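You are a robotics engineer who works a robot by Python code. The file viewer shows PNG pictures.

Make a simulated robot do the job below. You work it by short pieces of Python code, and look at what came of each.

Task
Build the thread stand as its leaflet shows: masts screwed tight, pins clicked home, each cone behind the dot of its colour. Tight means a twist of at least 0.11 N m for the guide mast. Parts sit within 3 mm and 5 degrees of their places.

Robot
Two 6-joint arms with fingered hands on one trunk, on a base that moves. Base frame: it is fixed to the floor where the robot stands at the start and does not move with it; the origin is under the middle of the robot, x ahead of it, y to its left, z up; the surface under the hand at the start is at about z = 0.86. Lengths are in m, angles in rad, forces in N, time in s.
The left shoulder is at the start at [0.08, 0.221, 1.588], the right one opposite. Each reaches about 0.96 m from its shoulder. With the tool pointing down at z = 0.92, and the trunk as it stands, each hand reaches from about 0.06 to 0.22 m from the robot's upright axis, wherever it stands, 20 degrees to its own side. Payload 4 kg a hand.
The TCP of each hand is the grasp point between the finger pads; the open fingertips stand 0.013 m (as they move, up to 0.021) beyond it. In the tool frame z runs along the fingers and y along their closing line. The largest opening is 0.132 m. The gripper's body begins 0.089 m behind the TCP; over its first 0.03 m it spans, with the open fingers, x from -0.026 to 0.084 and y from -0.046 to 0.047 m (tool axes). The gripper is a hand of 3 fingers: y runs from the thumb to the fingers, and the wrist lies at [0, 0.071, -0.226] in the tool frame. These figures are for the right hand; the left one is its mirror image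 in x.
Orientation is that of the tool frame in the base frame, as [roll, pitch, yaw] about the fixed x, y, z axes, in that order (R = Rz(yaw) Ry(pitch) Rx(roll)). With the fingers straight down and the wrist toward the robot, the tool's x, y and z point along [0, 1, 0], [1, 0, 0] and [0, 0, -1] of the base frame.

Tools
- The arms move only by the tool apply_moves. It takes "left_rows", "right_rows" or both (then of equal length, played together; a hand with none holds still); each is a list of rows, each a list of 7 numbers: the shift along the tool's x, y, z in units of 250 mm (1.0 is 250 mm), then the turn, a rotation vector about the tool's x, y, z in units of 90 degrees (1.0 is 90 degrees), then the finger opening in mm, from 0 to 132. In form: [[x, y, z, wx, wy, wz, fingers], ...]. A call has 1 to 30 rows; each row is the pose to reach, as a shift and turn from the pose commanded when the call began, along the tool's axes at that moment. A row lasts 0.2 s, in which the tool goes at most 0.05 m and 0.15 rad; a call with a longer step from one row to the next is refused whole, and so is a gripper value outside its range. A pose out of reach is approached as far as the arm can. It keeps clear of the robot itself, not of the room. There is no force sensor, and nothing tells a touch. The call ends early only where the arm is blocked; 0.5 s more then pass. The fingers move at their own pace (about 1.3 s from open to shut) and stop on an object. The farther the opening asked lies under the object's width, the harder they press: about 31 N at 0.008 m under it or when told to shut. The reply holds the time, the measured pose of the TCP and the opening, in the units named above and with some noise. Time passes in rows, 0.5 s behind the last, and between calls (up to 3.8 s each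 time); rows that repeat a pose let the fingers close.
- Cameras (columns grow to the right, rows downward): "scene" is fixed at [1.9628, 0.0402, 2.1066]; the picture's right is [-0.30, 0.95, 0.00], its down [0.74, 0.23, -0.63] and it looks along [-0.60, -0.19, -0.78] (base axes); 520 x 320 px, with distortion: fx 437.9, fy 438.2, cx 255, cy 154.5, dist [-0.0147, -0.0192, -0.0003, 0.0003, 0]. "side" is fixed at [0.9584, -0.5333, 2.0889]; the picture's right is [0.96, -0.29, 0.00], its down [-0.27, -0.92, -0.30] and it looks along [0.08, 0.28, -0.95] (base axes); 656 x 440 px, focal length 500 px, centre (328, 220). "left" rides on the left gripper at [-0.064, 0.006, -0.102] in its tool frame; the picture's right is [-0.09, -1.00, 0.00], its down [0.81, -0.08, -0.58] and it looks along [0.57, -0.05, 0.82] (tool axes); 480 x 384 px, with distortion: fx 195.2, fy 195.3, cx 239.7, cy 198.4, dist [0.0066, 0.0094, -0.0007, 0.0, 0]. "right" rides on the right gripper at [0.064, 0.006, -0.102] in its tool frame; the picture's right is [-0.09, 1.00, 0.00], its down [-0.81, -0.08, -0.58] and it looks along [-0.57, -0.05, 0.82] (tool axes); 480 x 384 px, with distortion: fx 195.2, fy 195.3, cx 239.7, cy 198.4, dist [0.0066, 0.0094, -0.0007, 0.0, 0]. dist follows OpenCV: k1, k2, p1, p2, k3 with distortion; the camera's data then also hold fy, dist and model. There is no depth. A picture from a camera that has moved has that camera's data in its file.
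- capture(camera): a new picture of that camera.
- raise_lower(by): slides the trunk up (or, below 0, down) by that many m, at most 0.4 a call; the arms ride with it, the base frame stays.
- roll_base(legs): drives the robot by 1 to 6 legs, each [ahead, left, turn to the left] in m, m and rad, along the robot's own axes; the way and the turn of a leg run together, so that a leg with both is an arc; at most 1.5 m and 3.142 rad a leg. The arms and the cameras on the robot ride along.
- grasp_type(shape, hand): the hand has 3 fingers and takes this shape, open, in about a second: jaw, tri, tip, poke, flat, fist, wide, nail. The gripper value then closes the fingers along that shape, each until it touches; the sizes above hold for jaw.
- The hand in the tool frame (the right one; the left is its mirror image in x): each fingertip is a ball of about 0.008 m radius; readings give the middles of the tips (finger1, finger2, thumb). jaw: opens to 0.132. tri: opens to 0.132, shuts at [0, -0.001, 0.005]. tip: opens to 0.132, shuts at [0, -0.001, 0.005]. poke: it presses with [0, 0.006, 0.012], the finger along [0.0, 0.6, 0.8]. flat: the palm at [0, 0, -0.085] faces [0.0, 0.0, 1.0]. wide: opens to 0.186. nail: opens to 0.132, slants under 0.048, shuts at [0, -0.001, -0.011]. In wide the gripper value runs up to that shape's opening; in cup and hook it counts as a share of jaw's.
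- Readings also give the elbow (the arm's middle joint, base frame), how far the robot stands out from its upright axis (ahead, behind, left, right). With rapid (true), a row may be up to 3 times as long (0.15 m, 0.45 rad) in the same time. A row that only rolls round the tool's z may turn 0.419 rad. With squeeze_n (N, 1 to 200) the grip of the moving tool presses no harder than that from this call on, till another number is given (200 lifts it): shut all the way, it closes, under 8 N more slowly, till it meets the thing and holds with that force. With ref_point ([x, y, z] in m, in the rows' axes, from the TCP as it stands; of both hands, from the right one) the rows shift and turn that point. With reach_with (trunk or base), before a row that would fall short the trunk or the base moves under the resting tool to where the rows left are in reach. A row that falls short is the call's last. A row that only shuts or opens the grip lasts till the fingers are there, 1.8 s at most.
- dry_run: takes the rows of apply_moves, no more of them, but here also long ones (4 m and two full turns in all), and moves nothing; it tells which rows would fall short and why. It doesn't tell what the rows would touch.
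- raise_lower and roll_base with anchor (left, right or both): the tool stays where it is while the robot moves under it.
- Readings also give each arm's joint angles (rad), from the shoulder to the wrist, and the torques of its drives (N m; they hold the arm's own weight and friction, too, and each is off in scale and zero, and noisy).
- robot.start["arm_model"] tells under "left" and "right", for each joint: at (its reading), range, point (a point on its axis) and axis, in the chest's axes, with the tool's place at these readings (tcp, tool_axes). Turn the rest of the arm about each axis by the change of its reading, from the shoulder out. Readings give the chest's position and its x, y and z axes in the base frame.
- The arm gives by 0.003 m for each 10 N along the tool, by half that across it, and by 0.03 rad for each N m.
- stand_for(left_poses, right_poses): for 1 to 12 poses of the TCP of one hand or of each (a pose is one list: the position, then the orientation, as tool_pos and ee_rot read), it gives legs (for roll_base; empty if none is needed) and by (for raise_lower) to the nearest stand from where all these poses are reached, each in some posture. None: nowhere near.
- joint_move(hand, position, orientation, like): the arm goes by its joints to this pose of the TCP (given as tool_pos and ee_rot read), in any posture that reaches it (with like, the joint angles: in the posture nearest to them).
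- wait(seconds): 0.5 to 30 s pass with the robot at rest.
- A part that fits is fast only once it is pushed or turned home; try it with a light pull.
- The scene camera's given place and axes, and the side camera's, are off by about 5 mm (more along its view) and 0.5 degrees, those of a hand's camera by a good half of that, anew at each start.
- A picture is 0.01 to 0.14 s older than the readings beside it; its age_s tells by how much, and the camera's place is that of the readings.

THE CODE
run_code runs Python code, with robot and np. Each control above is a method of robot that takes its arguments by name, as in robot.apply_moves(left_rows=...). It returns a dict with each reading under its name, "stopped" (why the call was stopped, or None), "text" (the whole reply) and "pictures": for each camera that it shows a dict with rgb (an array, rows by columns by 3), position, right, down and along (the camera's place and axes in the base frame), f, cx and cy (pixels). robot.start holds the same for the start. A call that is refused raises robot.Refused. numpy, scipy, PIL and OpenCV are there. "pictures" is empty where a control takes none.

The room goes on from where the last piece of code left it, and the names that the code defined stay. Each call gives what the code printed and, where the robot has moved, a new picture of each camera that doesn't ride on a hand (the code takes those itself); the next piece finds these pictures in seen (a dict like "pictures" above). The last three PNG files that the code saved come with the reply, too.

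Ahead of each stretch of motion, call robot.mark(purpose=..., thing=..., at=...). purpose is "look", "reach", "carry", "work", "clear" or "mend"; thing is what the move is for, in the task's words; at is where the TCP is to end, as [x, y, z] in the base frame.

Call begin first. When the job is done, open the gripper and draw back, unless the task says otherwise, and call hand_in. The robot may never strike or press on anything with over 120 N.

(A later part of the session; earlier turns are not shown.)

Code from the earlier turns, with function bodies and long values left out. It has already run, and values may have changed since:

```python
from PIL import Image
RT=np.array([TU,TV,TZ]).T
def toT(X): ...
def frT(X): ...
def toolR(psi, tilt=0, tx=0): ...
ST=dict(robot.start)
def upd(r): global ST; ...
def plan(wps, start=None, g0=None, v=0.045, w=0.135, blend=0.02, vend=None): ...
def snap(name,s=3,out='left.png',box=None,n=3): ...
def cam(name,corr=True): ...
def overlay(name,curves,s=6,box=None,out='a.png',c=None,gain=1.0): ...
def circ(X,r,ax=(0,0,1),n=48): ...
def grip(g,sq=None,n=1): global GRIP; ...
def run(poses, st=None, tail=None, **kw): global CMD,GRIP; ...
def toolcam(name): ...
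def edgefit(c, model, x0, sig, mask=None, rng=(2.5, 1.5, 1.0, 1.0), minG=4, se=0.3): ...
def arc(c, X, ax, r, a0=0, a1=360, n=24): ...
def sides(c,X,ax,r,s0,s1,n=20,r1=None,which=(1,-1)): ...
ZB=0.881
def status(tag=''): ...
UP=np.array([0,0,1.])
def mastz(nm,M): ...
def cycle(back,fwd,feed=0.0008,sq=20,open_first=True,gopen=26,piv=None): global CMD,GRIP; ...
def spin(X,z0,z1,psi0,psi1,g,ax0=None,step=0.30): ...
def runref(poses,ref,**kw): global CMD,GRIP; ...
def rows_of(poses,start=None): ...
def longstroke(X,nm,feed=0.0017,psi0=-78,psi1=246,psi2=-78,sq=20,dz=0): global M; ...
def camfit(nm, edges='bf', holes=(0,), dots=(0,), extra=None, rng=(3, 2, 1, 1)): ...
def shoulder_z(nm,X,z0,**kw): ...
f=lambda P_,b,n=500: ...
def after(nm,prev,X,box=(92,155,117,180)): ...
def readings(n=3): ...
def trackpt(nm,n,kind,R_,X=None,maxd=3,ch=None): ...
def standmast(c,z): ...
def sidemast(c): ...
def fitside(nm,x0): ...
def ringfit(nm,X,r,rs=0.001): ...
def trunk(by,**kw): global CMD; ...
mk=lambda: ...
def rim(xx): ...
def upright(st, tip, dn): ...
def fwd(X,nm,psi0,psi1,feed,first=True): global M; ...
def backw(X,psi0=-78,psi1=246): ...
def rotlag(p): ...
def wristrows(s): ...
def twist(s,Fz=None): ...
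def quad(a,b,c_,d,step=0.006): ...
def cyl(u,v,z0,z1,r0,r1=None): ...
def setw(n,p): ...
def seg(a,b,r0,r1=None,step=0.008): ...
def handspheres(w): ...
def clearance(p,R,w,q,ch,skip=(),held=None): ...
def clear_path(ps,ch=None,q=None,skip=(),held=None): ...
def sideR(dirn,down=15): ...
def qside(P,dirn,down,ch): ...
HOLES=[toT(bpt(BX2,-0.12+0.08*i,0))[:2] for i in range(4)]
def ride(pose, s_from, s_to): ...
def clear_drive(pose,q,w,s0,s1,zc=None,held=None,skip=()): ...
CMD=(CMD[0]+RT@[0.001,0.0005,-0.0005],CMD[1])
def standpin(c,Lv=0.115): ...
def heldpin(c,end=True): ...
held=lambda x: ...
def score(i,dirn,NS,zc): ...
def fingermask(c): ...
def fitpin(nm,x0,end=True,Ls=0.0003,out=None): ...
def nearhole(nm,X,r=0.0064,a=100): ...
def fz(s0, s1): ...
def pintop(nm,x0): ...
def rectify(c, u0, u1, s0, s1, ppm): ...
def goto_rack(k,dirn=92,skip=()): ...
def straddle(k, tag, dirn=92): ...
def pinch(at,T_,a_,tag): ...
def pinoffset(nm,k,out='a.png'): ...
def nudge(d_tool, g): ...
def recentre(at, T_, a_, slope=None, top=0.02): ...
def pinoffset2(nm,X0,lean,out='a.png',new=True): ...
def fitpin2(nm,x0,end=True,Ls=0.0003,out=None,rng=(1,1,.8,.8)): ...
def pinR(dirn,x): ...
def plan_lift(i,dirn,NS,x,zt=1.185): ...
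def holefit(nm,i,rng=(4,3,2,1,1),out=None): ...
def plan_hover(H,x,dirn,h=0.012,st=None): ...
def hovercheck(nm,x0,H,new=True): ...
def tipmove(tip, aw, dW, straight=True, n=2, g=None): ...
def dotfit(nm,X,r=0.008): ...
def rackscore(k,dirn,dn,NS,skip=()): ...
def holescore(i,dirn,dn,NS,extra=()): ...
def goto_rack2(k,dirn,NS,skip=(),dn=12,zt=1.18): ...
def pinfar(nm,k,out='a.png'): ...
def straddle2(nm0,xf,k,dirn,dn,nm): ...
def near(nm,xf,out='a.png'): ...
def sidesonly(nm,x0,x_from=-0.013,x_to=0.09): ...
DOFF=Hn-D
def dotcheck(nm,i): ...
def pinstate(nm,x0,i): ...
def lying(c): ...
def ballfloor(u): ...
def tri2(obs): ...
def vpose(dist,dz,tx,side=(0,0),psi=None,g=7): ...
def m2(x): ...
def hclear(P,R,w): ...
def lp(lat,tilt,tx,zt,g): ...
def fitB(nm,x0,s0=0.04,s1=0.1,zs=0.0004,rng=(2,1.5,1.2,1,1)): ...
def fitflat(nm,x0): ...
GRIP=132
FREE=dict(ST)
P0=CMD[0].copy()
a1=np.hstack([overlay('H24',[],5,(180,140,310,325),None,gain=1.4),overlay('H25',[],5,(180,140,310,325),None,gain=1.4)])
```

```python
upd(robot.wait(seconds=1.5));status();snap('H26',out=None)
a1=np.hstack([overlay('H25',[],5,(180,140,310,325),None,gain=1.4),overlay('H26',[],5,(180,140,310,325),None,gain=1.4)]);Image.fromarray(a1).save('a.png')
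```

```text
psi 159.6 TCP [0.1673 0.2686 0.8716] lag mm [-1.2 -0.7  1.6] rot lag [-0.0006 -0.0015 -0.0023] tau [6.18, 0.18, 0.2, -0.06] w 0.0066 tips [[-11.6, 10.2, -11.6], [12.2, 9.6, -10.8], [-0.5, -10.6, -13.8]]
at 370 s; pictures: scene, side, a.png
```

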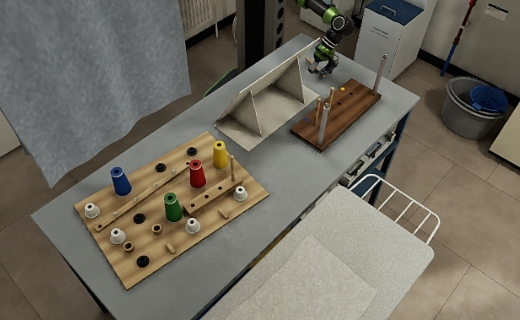

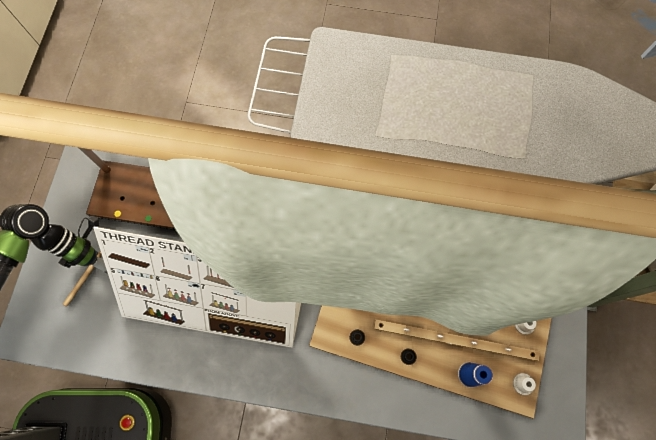

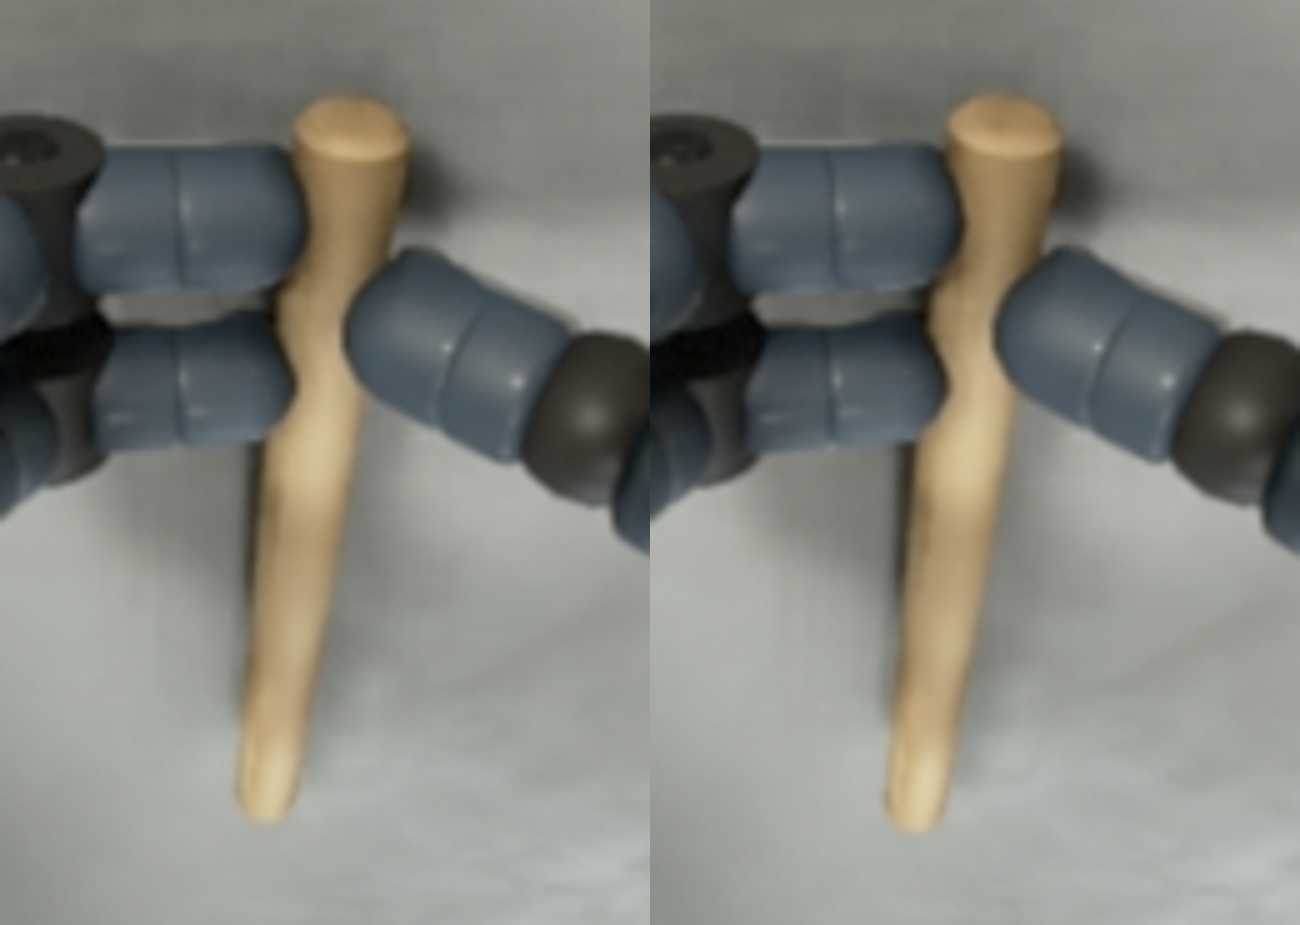

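```python
XP=np.array([-0.0222,-0.0007,-0.0068,0.002,0.045,0.145])
R,ax=pinR(46,XP);tipT=XP[:3]+ax*0.145;Hw=frT([0.2655,0.4365,ZB]);Ph=Hw+0.022*UP-R@tipT
ps=plan([(frT([0.168,0.275,0.905]),toolR(158,-10,0),0),(frT([0.175,0.31,1.0]),toolR(148,-52,0),0),(frT([0.215,0.38,1.04]),R,0),(Ph,R,0)],start=CMD,v=0.035,w=0.13,blend=0.03)
info,q=clear_path(ps,held=held(XP));print(info,q,min(toT(p+R_@tipT)[2] for p,R_,g in ps),[round(toT(p+R_@tipT)[2],3) for p,R_,g in ps])
assert info['margin']>0.08 and info['clear'][0]>0.012
robot.mark(purpose='carry',thing='pin',at=[float(v) for v in Ph])
run(ps,CMD);status();FREE=dict(ST);snap('H27',s=2,out='left.png')
x,tip,ax=fitpin2('H27',XP,end=True,rng=(4,3,2,1,1))
overlay('H27',[a for a,_ in heldpin(toolcam('H27'),True)(x)],6,(195,150,305,330),'a.png',c=toolcam('H27'),gain=1.3);None
```

```text
{'n': 16, 'err': 0.0, 'margin': 0.35, 'q4': 1.1, 'clear': (0.0161, 'board'), 'at': 15} [ 1.3624  0.1844  0.      1.1009  1.5773 -1.4254 -0.2536] 0.8754485418084373 [np.float64(0.875), np.float64(0.883), np.float64(0.885), np.float64(0.887), np.float64(0.89), np.float64(0.893), np.float64(0.898), np.float64(0.903), np.float64(0.903), np.float64(0.904), np.float64(0.906), np.float64(0.91), np.float64(0.915), np.float64(0.911), np.float64(0.906), np.float64(0.903)]
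 psi 135.7 TCP [0.2671 0.4394 1.0267] lag mm [-2.  -1.8  1.2] rot lag [ 0.0005 -0.0012 -0.005 ] tau [6.42, 0.54, 0.02, -0.21] w 0.0063 tips [[-11.6, 10.2, -11.6], [12.2, 9.6, -10.8], [-0.5, -10.6, -13.8]]
H27 top [-0.0229 -0.0008 -0.0061] dir [-0.0028 -0.0153] L 0.145 at x=0 [-0.0008 -0.0065] tip [ 0.122  -0.0012 -0.0083] sd [0.0003 0.0006 0.004  0.0003] (80, 110, 0.3)
at 374 s; pictures: scene, side, left.png, a.png
```

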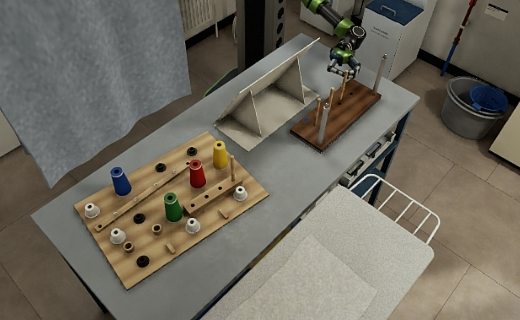

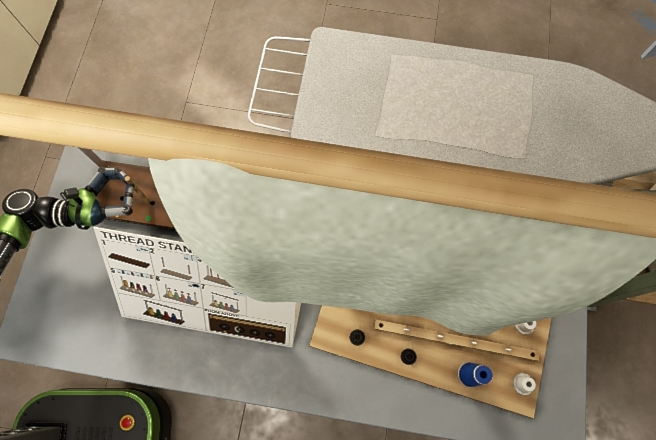

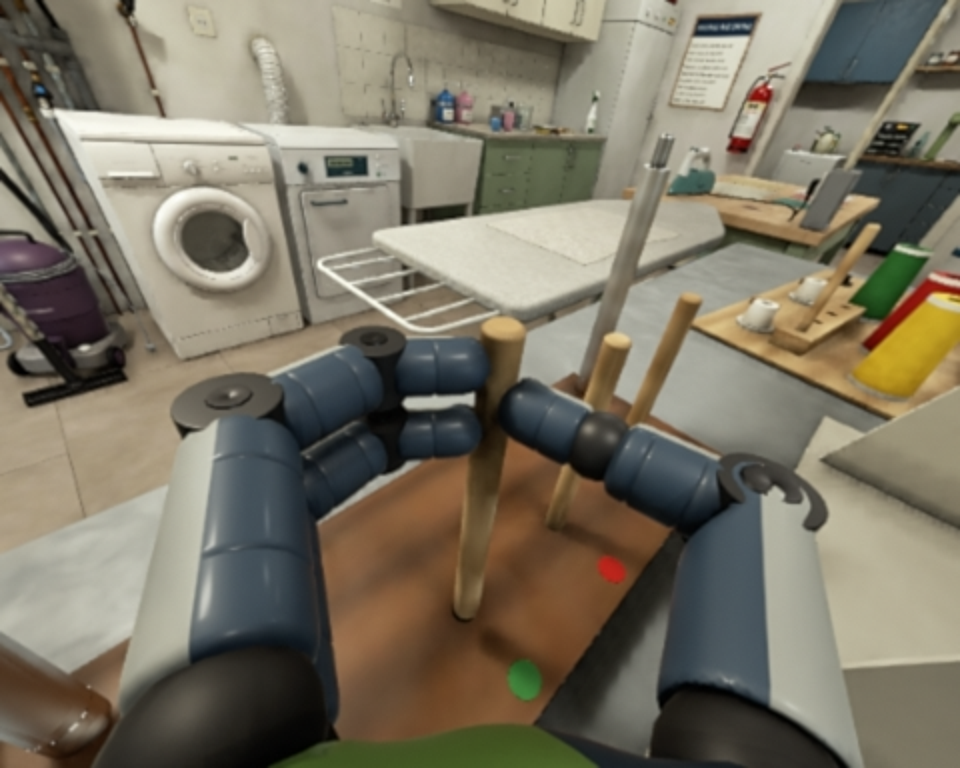

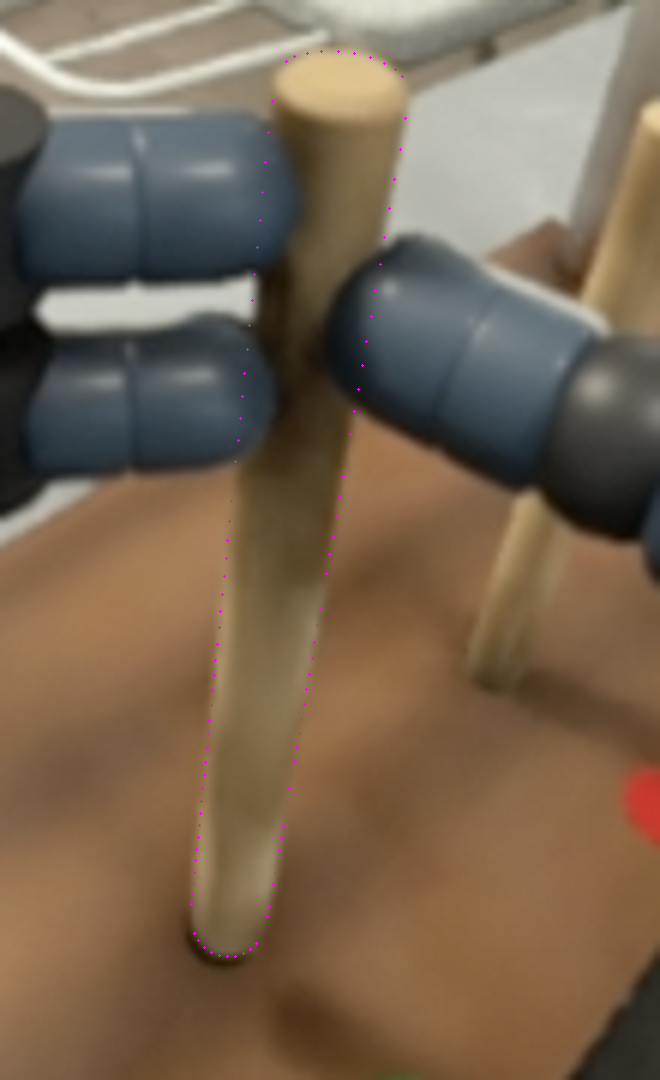

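```python
xs,tips,axs_=x.copy(),tip.copy(),ax.copy()
c=cam('H27');D,r,info=dotfit('H27',frT([*HOLES[1],ZB])-DOFF);Hn=D+DOFF;tw=c['t']+c['R']@tips;aw=c['R']@axs_;print(toT(Hn),toT(tw),aw@RT,r,info)
ps=tipmove(tips,aw,Hn-tw+0.005*UP);print(clear_path(ps)[0])
run(ps,CMD);status();FREE=dict(ST)
e=dotcheck('H28',1)
x,tip,ax=fitpin2('H28',xs,end=True,rng=(1,1,1))
```

```text
[0.2652 0.4358 0.881 ] [0.2584 0.4293 0.9044] [-0.0378 -0.0458 -0.9982] 0.007779794003311217 (32, 32, 0.22)
{'n': 2, 'err': 0.0, 'margin': 0.51, 'q4': 0.93, 'clear': (0.0513, 'q3'), 'at': 0}
 psi 135.8 TCP [0.2679 0.4425 1.0083] lag mm [-3.4  0.4  0.6] rot lag [ 0.0049 -0.     -0.003 ] tau [4.43, 0.13, 0.16, -0.01] w 0.0058 tips [[-11.6, 10.2, -11.6], [12.2, 9.6, -10.8], [-0.5, -10.6, -13.8]]
tip [0.2647 0.4372 0.8868] [ 0.0003  0.0029 -1.    ] err [ 0.0006 -0.0009 -0.0058] (32, 32, 0.14)
H28 top [-0.0225 -0.001  -0.0049] dir [-0.0009 -0.0224] L 0.145 at x=0 [-0.001  -0.0054] tip [ 0.1225 -0.0011 -0.0082] sd [0.0003 0.0007 0.0042 0.0003] (77, 110, 0.3)
at 375 s; pictures: scene, side, a.png
```

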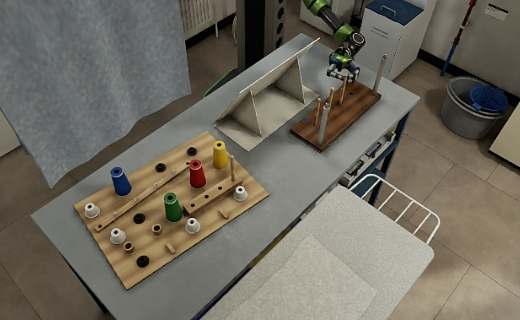

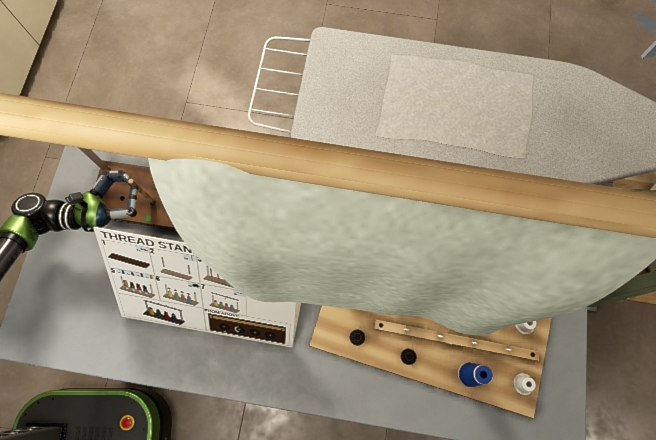

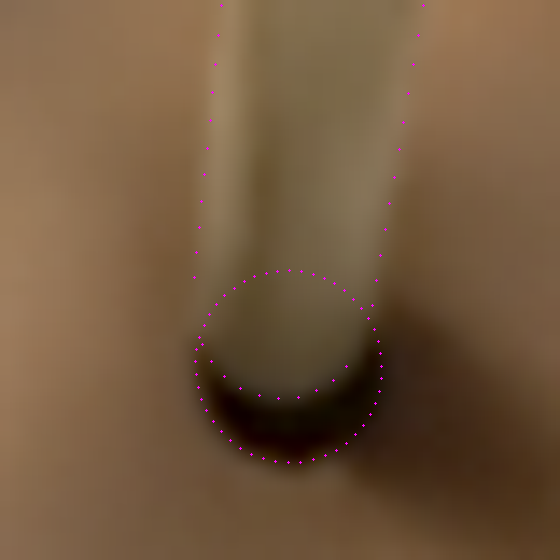

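```python
lat=np.array([e[0],e[1],0]);run([(CMD[0]+lat-0.0045*UP,CMD[1],GRIP)],CMD);status();print('Fz %.1f'%fz(FREE,ST))
e=dotcheck('H29',1)
```

```text
psi 135.8 TCP [0.27   0.4412 1.0094] lag mm [-1.9  0.1  6.2] rot lag [ 0.0084 -0.002  -0.003 ] tau [1.28, -1.06, 0.84, 0.67] w 0.0056 tips [[-11.6, 10.2, -11.6], [12.2, 9.6, -10.8], [0.1, -10.6, -12.9]]
Fz 6.8
tip [0.2668 0.436  0.8869] [ 0.0015  0.0064 -1.    ] err [-0.0002  0.0002 -0.0059] (32, 32, 0.13)
at 375 s; pictures: scene, side, a.png
```

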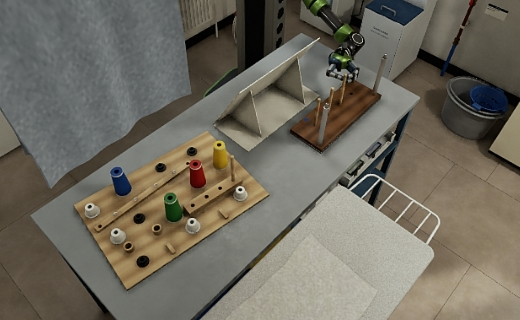

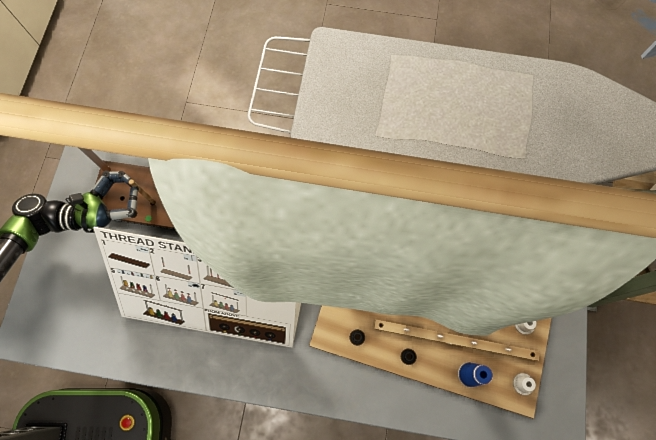

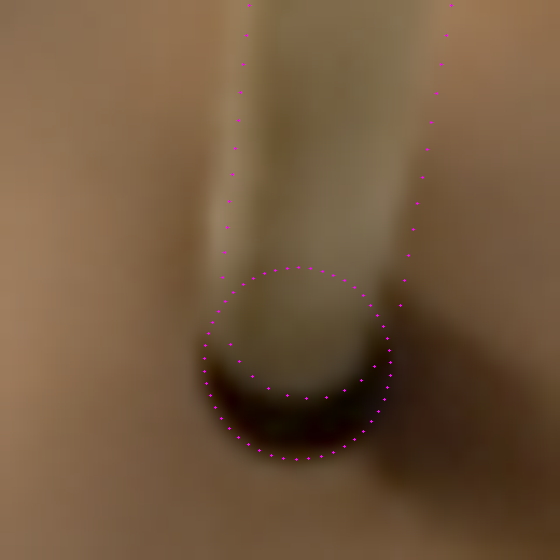

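```python
LP=0.150
for nm in ('H27','H28','H29'):
    x,tip,ax=fitpin2(nm,[-0.0228,-0.0008,-0.006,-0.002,-0.001,LP],end=True,rng=(2,1.5,1,1),Ls=0.0002)
    c=cam(nm);D,r,info=dotfit(nm,frT([*HOLES[1],ZB])-DOFF);tw=c['t']+c['R']@tip;print('   err',(D+DOFF-tw)@RT,'axis',(c['R']@ax)@RT)
    if nm=='H28': xs,tips,axs_=x.copy(),tip.copy(),ax.copy()
x,tip,ax=fitpin2('H27',[-0.0228,-0.0008,-0.006,-0.002,-0.001,LP],end=True,rng=(2,1.5,1,1),Ls=0.01)
x,tip,ax=fitpin2('G1j',[-0.019,0.0009,0.0022,-0.0228,0.2,0.148],end=True,rng=(2,1.5,1,1),Ls=0.01)
c=cam('H29');tw=c['t']+c['R']@tips;D,r,info=dotfit('H29',frT([*HOLES[1],ZB])-DOFF);e=D+DOFF-tw;print(e@RT)
```

```text
H27 top [-0.023  -0.0007 -0.0064] dir [-0.0049  0.0021] L 0.15 at x=0 [-0.0008 -0.0063] tip [ 0.1269 -0.0014 -0.006 ] sd [0.0003 0.0007 0.0038 0.0002] (80, 110, 0.3)
   err [ 0.0052  0.0052 -0.0185] axis [-0.0242 -0.0348 -0.9991]
H28 top [-0.0227 -0.0009 -0.0055] dir [-0.003  -0.0028] L 0.15 at x=0 [-0.001  -0.0056] tip [ 0.1273 -0.0014 -0.0059] sd [0.0003 0.0007 0.0039 0.0002] (77, 110, 0.34)
   err [-0.0013 -0.0025 -0.0006] axis [ 0.0091  0.0117 -0.9999]
H29 top [-0.0229 -0.0012 -0.0054] dir [ 0.0089 -0.0033] L 0.15 at x=0 [-0.001  -0.0054] tip [ 0.1271  0.0001 -0.0058] sd [0.0003 0.0007 0.0039 0.0002] (72, 110, 0.32)
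   err [-0.0011 -0.0025 -0.0009] axis [ 0.0015  0.0232 -0.9997]
H27 top [-0.0228 -0.0008 -0.0056] dir [-0.0018 -0.0247] L 0.1432 at x=0 [-0.0009 -0.0062] tip [ 0.1203 -0.0011 -0.0091] sd [0.0003 0.0007 0.0093 0.0019] (80, 110, 0.3)
G1j top [-0.0191  0.0009  0.0018] dir [-0.0264  0.2174] L 0.1538 at x=0 [0.0004 0.006 ] tip [ 0.1312 -0.003   0.0345] sd [0.0003 0.0007 0.0101 0.0031] (96, 110, 0.25)
[-0.0021 -0.0014 -0.0006]
at 375 s; pictures: none, as the robot has not moved
```

```python
lat=np.array([e[0],e[1],0]);P0=CMD[0].copy()
run([(P0+0.0065*UP,CMD[1],GRIP),(P0+0.0075*UP+lat,CMD[1],GRIP)],CMD);status();FREE=dict(ST)
e=dotcheck('H30',1)
x,tip,ax=fitpin2('H30',xs,end=True,rng=(1.5,1,1),Ls=0.0002)
```

```text
psi 135.8 TCP [0.2689 0.4386 1.0131] lag mm [-0.9 -1.1  2.4] rot lag [-0.0001 -0.0007 -0.0031] tau [6.37, 0.62, -0.06, -0.21] w 0.0055 tips [[-11.6, 10.2, -11.6], [12.2, 9.6, -10.8], [0.1, -10.6, -12.9]]
tip [0.2666 0.4351 0.8852] [ 0.0087  0.0077 -0.9999] err [ 0.0004  0.0009 -0.0042] (32, 32, 0.19)
H30 top [-0.0229 -0.0013 -0.0052] dir [ 0.0091 -0.0029] L 0.1499 at x=0 [-0.0011 -0.0053] tip [ 0.1271  0.0001 -0.0057] sd [0.0003 0.0007 0.0039 0.0002] (74, 110, 0.29)
at 377 s; pictures: scene, side, a.png
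```

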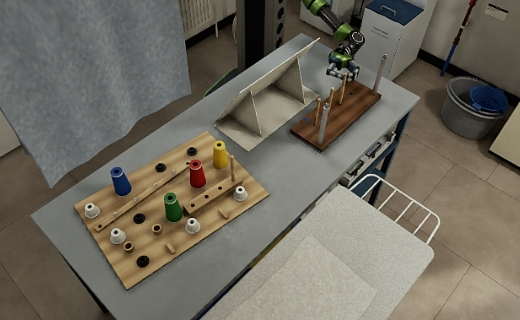

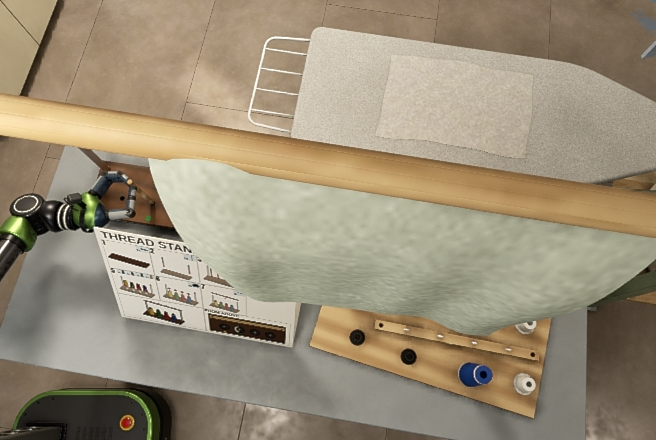

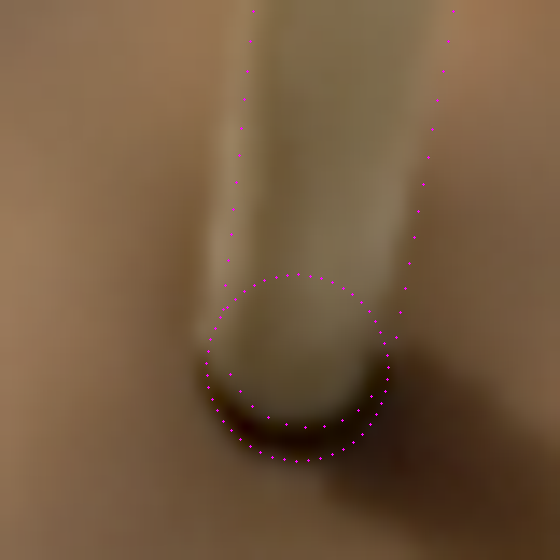

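```python
xs,tips,axs_=x.copy(),tip.copy(),ax.copy();c=cam('H30');D,r,info=dotfit('H30',frT([*HOLES[1],ZB])-DOFF);e=D+DOFF-(c['t']+c['R']@tips);print(e@RT)
lat=np.array([e[0],e[1],0]);P0=CMD[0].copy()
robot.mark(purpose='work',thing='pin',at=[float(v) for v in P0+lat-0.018*UP])
run([(P0+lat-0.001*UP,CMD[1],GRIP),(P0+lat-0.004*UP,CMD[1],GRIP),(P0+lat-0.0065*UP,CMD[1],GRIP)],CMD);status()
def pinstate(nm,x0,i):
    snap(nm,out=None);x,tip,ax=fitpin2(nm,x0,end=False,rng=(2,1.5,1,1));c=cam(nm)
    D,r,info=dotfit(nm,frT([*HOLES[i],ZB])-DOFF);top=c['t']+c['R']@x[:3]
    print('   top(T)',toT(top),'top-hole',(top-D-DOFF)@RT,'axis',(c['R']@ax)@RT,'Fz %.1f'%fz(FREE,ST))
    overlay(nm,[circ(D+DOFF,0.0064)],5,(190,145,300,345),'a.png',gain=1.4);return x,top-D-DOFF
x,dt=pinstate('H31',xs,1)
```

```text
[ 0.0012 -0.0003 -0.0045]
 psi 135.8 TCP [0.2693 0.4396 1.0059] lag mm [-1.7  0.2  1.7] rot lag [ 0.0047 -0.0005 -0.003 ] tau [5.19, 0.47, -0.09, -0.19] w 0.0055 tips [[-11.6, 10.2, -11.6], [12.2, 9.6, -10.8], [0.1, -10.6, -12.9]]
H31 top [-0.0229 -0.0014 -0.0048] dir [ 0.014  -0.0152] L 0.1499 at x=0 [-0.0011 -0.0051] tip [ 0.127   0.0007 -0.007 ] sd [0.0003 0.0007 0.0128 0.0003] (62, 100, 0.23)
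   top(T) [0.2665 0.4337 1.0288] top-hole [ 0.0006 -0.0026  0.1478] axis [-0.0119  0.0135 -0.9998] Fz 0.8
at 378 s; pictures: scene, side, a.png
```

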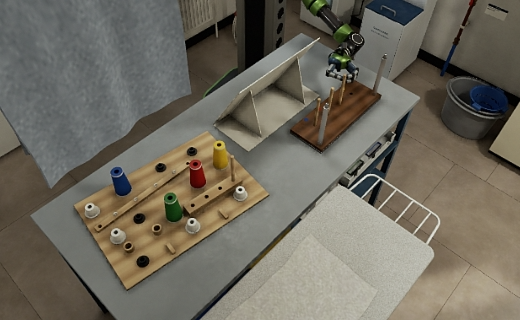

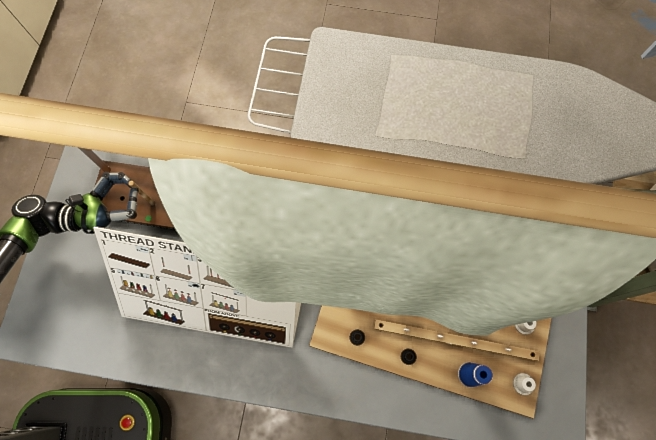

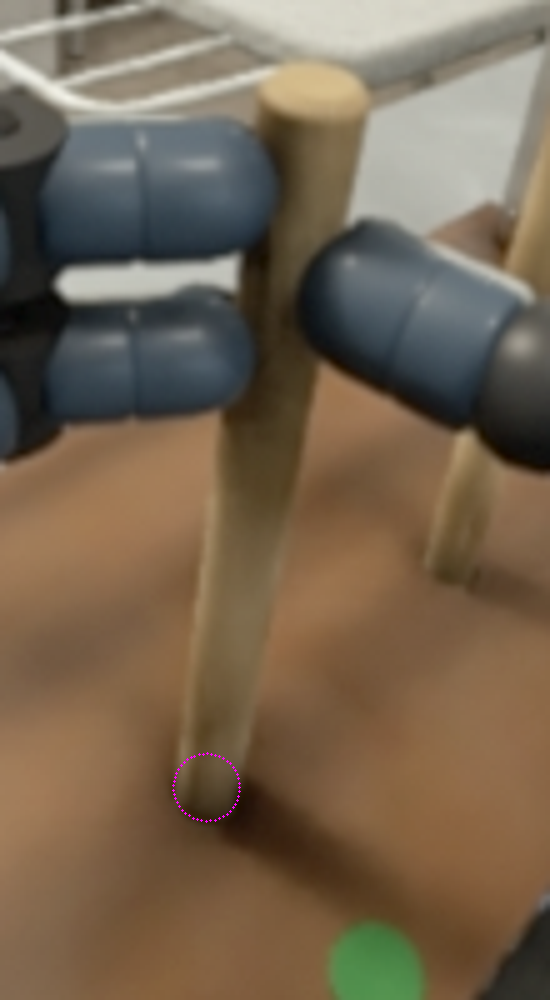

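```python
P0=CMD[0].copy();ff=RT@np.array([-0.0005,0.0022,0])
run([(P0+ff*min(1,k/2)-0.0105*UP*k/3,CMD[1],GRIP) for k in (1,2,3)],CMD);status()
x,dt=pinstate('H32',x,1)
```

```text
psi 135.8 TCP [0.2674 0.4411 0.9986] lag mm [-3.2 -0.5  4.9] rot lag [ 0.007  -0.0004 -0.004 ] tau [2.3, -0.91, 0.86, 0.53] w 0.0055 tips [[-11.6, 10.2, -11.6], [12.2, 9.6, -10.8], [0.1, -10.6, -12.9]]
H32 top [-0.0231 -0.0011 -0.0041] dir [-0.0022 -0.026 ] L 0.1499 at x=0 [-0.0012 -0.0048] tip [ 0.1268 -0.0015 -0.008 ] sd [0.0003 0.0007 0.0124 0.0003] (67, 100, 0.33)
   top(T) [0.2661 0.4363 1.022 ] top-hole [0.0003 0.0002 0.141 ] axis [-0.0083 -0.0037 -1.    ] Fz 8.4
at 379 s; pictures: scene, side, a.png
```

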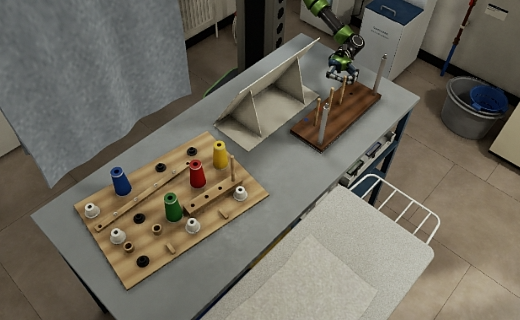

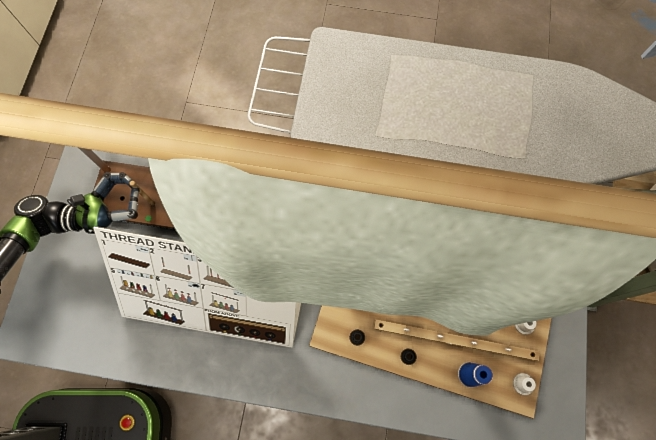

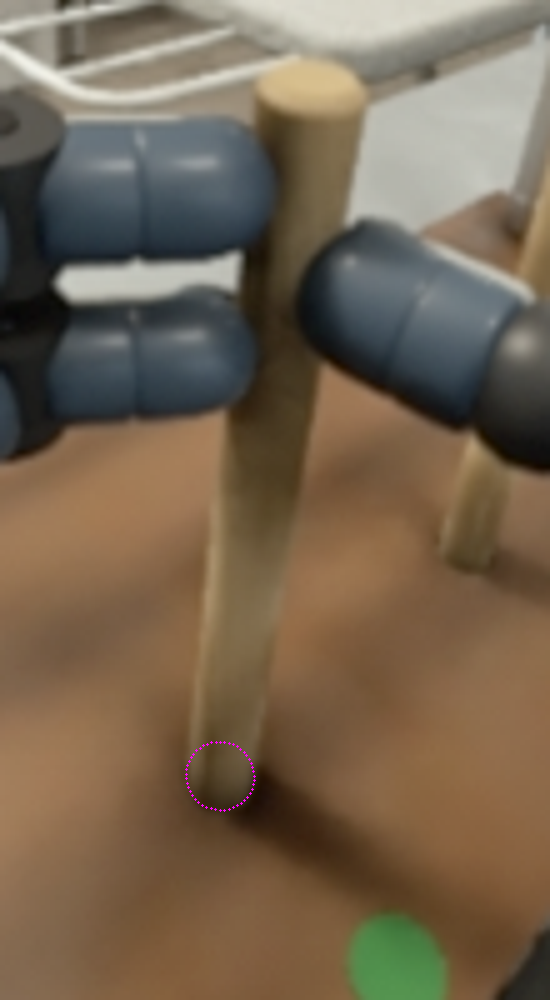

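```python
P0=CMD[0].copy()
run([(P0-0.0105*UP*k/3,CMD[1],GRIP) for k in (1,2,3)],CMD);status()
x,dt=pinstate('H33',x,1)
```

```text
psi 135.8 TCP [0.2692 0.4409 0.9838] lag mm [-1.3 -0.7  0.6] rot lag [ 0.0001 -0.0004 -0.003 ] tau [5.01, 0.58, -0.35, -0.25] w 0.0001 tips [[-11.4, 2.1, -15.5], [11.7, 1.8, -15.5], [0.0, -3.2, -15.4]]
H33 top [-0.022  -0.0011 -0.0037] dir [-0.0072  0.0644] L 0.1499 at x=0 [-0.0013 -0.0022] tip [ 0.1276 -0.0022  0.006 ] sd [0.0004 0.0009 0.013  0.0003] (40, 100, 0.37)
   top(T) [0.2673 0.4366 1.0057] top-hole [0.0014 0.0009 0.1247] axis [ 0.0582  0.053  -0.9969] Fz 0.2
at 380 s; pictures: scene, side, a.png
```

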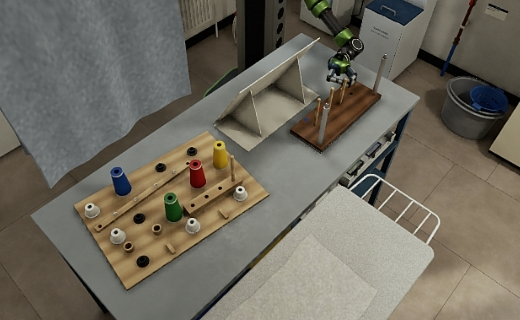

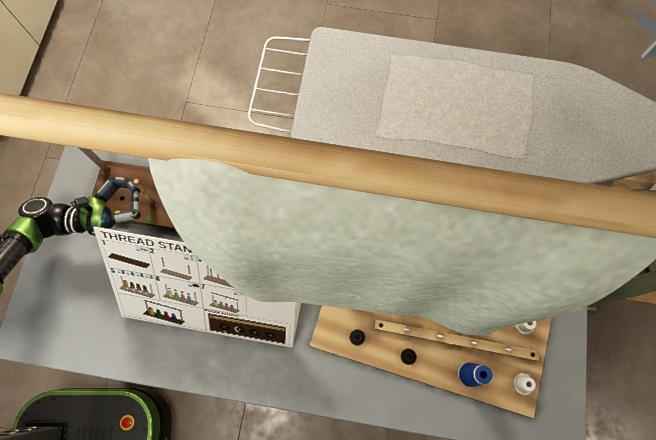

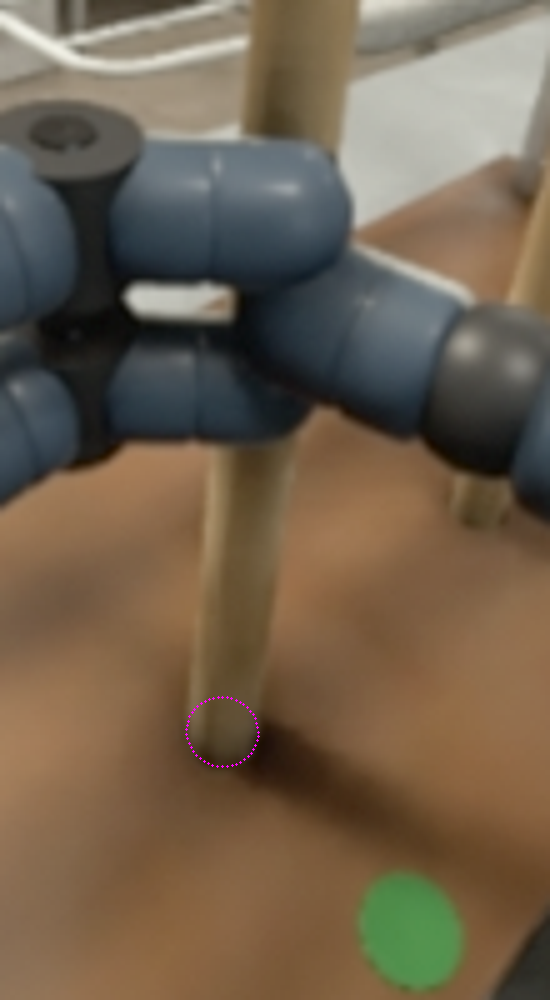

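```python
snap('H34',s=2,out='left.png');c=cam('H34')
def fitstand(nm,i,top0,lean0=(0,0),out='a.png',rng=(5,4,3,2,1,1),zs=0.004):
    c=cam(nm);D,r,info=dotfit(nm,frT([*HOLES[i],ZB])-DOFF);Hn=D+DOFF
    def m(x):
        T=np.array(x[:3]);a=Hn-T;a/=np.linalg.norm(a);return [arc(c,T+a*0.001,a,0.0055,100,260,10)]+sides(c,T,a,0.006,0.004,0.125,50)
    x,sd,info=edgefit(c,m,top0,[.01,.01,zs],fingermask(c),rng=rng);print('top',toT(x),'top-hole',(x-Hn)@RT,'length above',np.linalg.norm(x-Hn).round(4),sd,info,'in tool',(x-c['t'])@c['R'])
    if out: overlay(nm,[a for a,_ in m(x)],5,(190,110,300,320),out,gain=1.3)
    return x,Hn
T2,Hn=fitstand('H34',1,c['t']+c['R']@[-0.033,0,0.003])
```

```text
top [0.2731 0.444  1.0134] top-hole [0.0072 0.0084 0.1324] length above 0.1328 [0.001  0.0003 0.0003] (55, 110, 0.44) in tool [-0.0296 -0.0001  0.0059]
at 380 s; pictures: left.png, a.png
```

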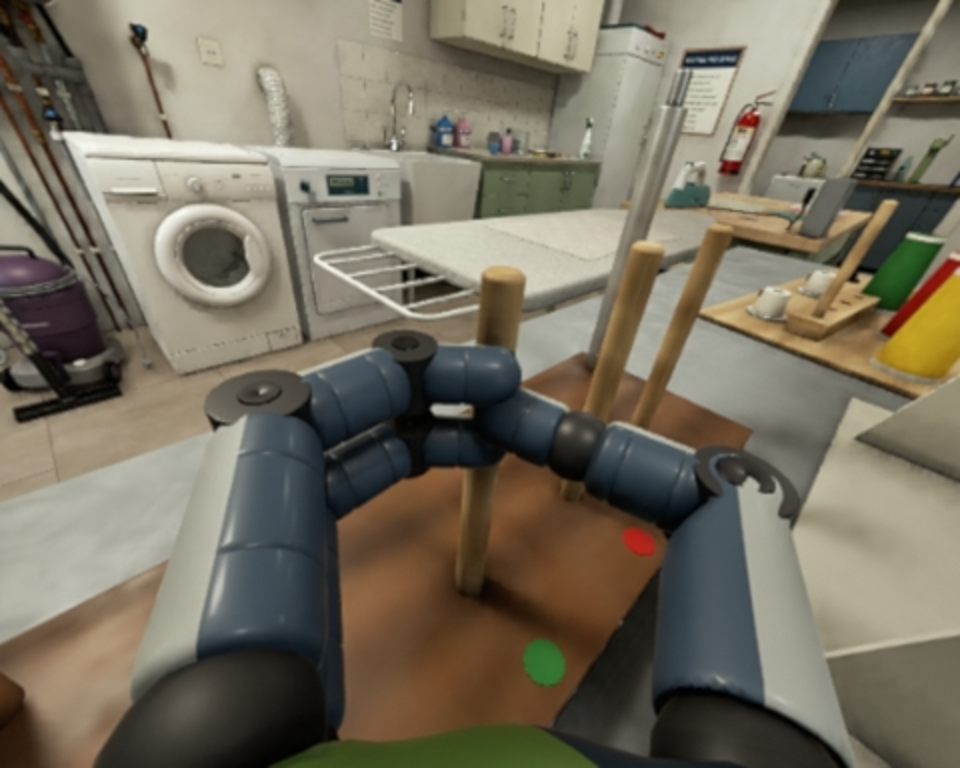

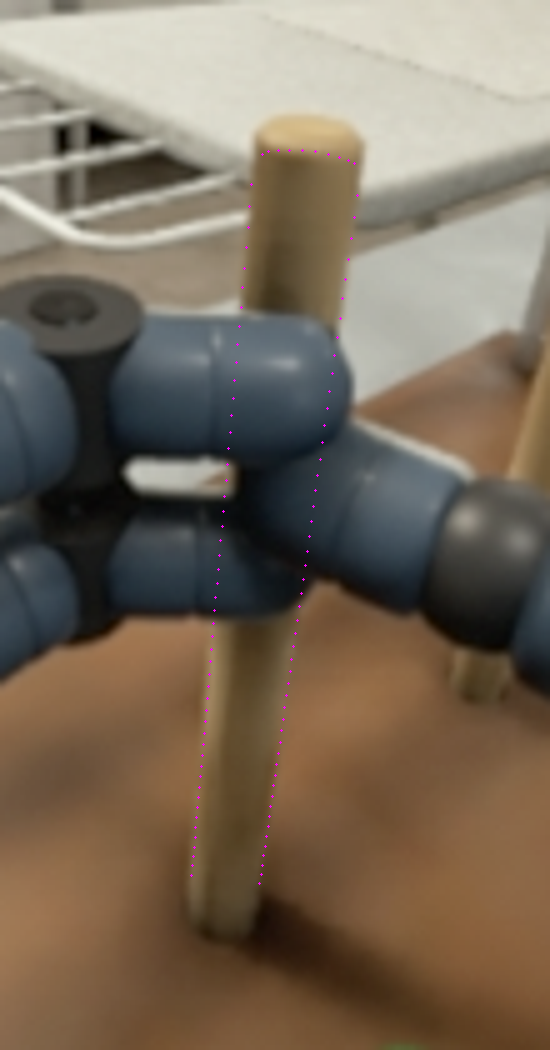

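```python
T2,Hn=fitstand('H34',1,c['t']+c['R']@[-0.0336,0,0.005],rng=(1.5,1,1,1))
```

```text
top [0.2726 0.4437 1.0175] top-hole [0.0067 0.008  0.1365] length above 0.1369 [0.0009 0.0002 0.0002] (58, 110, 0.43) in tool [-0.0337  0.      0.0053]
at 380 s; pictures: a.png
```

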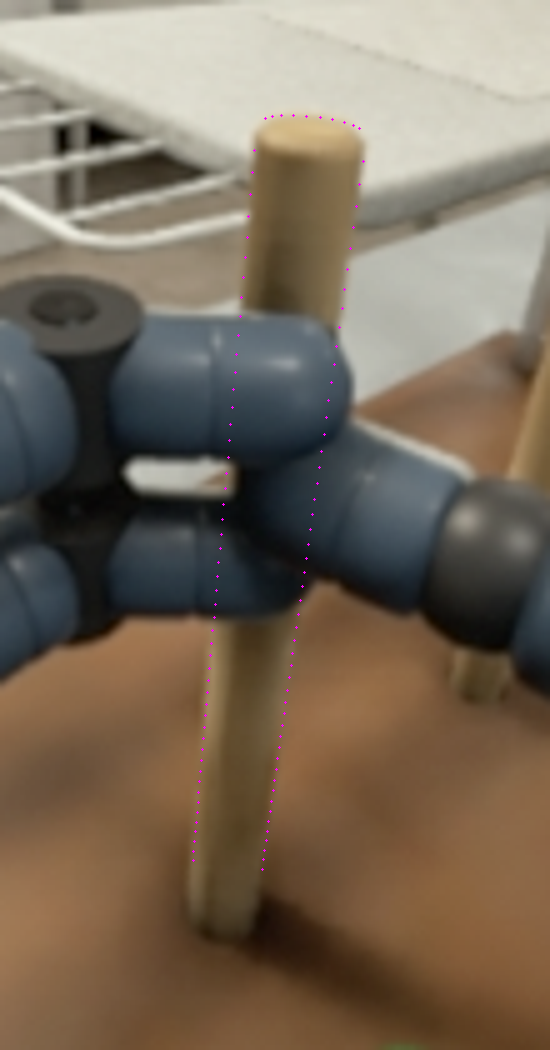

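```python
robot.mark(purpose='mend',thing='pin',at=[float(v) for v in CMD[0]+0.0115*UP])
r=upd(robot.grasp_type(shape='jaw',hand='left'));GRIP=132
P=CMD[0]+CMD[1]@np.array([-0.0117,0.0006,-0.0022])
run([(CMD[0]+(P-CMD[0])*0.6,CMD[1],70),(P,CMD[1],40)],CMD,tail=24,squeeze_n=200);status();snap('H35',out=None);c=cam('H35')
T2,Hn=fitstand('H35',1,T2,rng=(2,1.5,1,1),zs=0.001)
x,tip,ax=fitpin2('H35',[*((T2-c['t'])@c['R']),0,-0.08,LP],end=False,rng=(1.5,1,1));print(sidesonly('H35',x))
```

```text
psi 135.8 TCP [0.2672 0.4398 0.9964] lag mm [-1.3 -0.5  1.5] rot lag [ 0.0017  0.0003 -0.003 ] tau [5.32, 0.57, -0.22, -0.23] w 0.0244 tips [[-11.9, 18.8, 4.6], [11.9, 19.4, 4.3], [-0.2, -22.0, 4.6]]
top [0.2714 0.4438 1.0186] top-hole [0.0048 0.0071 0.1376] length above 0.1378 [0.0007 0.0002 0.0003] (102, 110, 0.33) in tool [-0.0224 -0.0003  0.0071]
H35 top [-0.0223 -0.0004  0.0076] dir [-0.0101 -0.1007] L 0.15 at x=0 [-0.0006  0.0054] tip [ 0.1269 -0.0019 -0.0074] sd [0.0002 0.0006 0.0136 0.0003] (92, 100, 0.27)
(array([-0.0007,  0.006 , -0.0072, -0.1322]), array([0.0001, 0.0006, 0.0014, 0.0156]), (115, 120, 0.22))
at 384 s; pictures: scene, side, a.png
```

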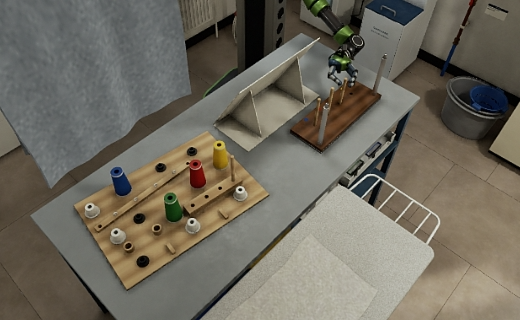

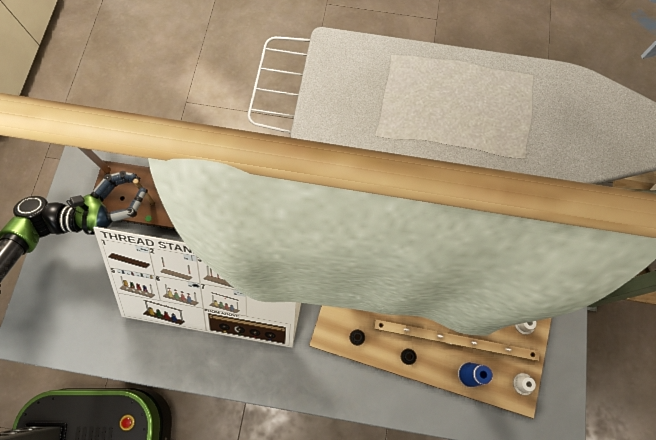

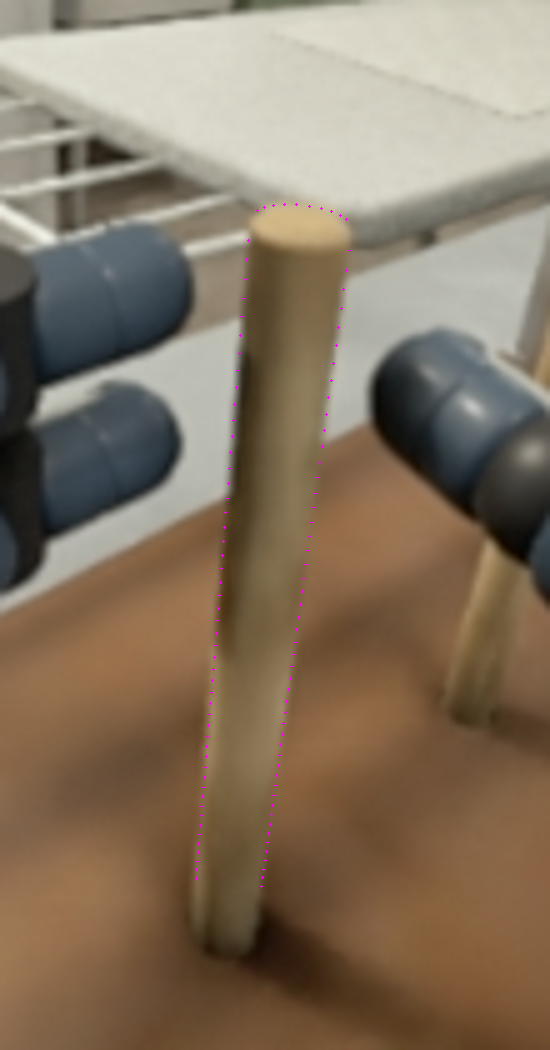

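```python
FREE=dict(ST);grip(7);status()
if ST['left_grip_width']>0.0095: grip(3.5);status()
x,dt=pinstate('H36',x,1)
```

```text
psi 135.8 TCP [0.2673 0.4398 0.9965] lag mm [-1.2 -0.5  1.6] rot lag [ 0.0017  0.0003 -0.003 ] tau [5.24, 0.58, -0.18, -0.25] w 0.0124 tips [[-11.5, 10.8, 4.0], [12.1, 10.2, 3.6], [0.1, -12.6, 2.2]]
 psi 135.8 TCP [0.2672 0.4398 0.9965] lag mm [-1.3 -0.5  1.6] rot lag [ 0.0017  0.0003 -0.003 ] tau [5.43, 0.58, -0.14, -0.2] w 0.0123 tips [[-11.5, 10.8, 4.0], [12.1, 10.2, 3.6], [0.1, -12.6, 2.2]]
H36 top [-0.0228 -0.0001  0.0072] dir [-0.0085 -0.1176] L 0.15 at x=0 [-0.0003  0.0045] tip [ 0.1262 -0.0014 -0.0103] sd [0.0003 0.0007 0.0142 0.0003] (71, 100, 0.28)
   top(T) [0.2714 0.4439 1.019 ] top-hole [0.0048 0.0073 0.138 ] axis [-0.0671 -0.0768 -0.9948] Fz 0.1
at 386 s; pictures: scene, side, a.png
```

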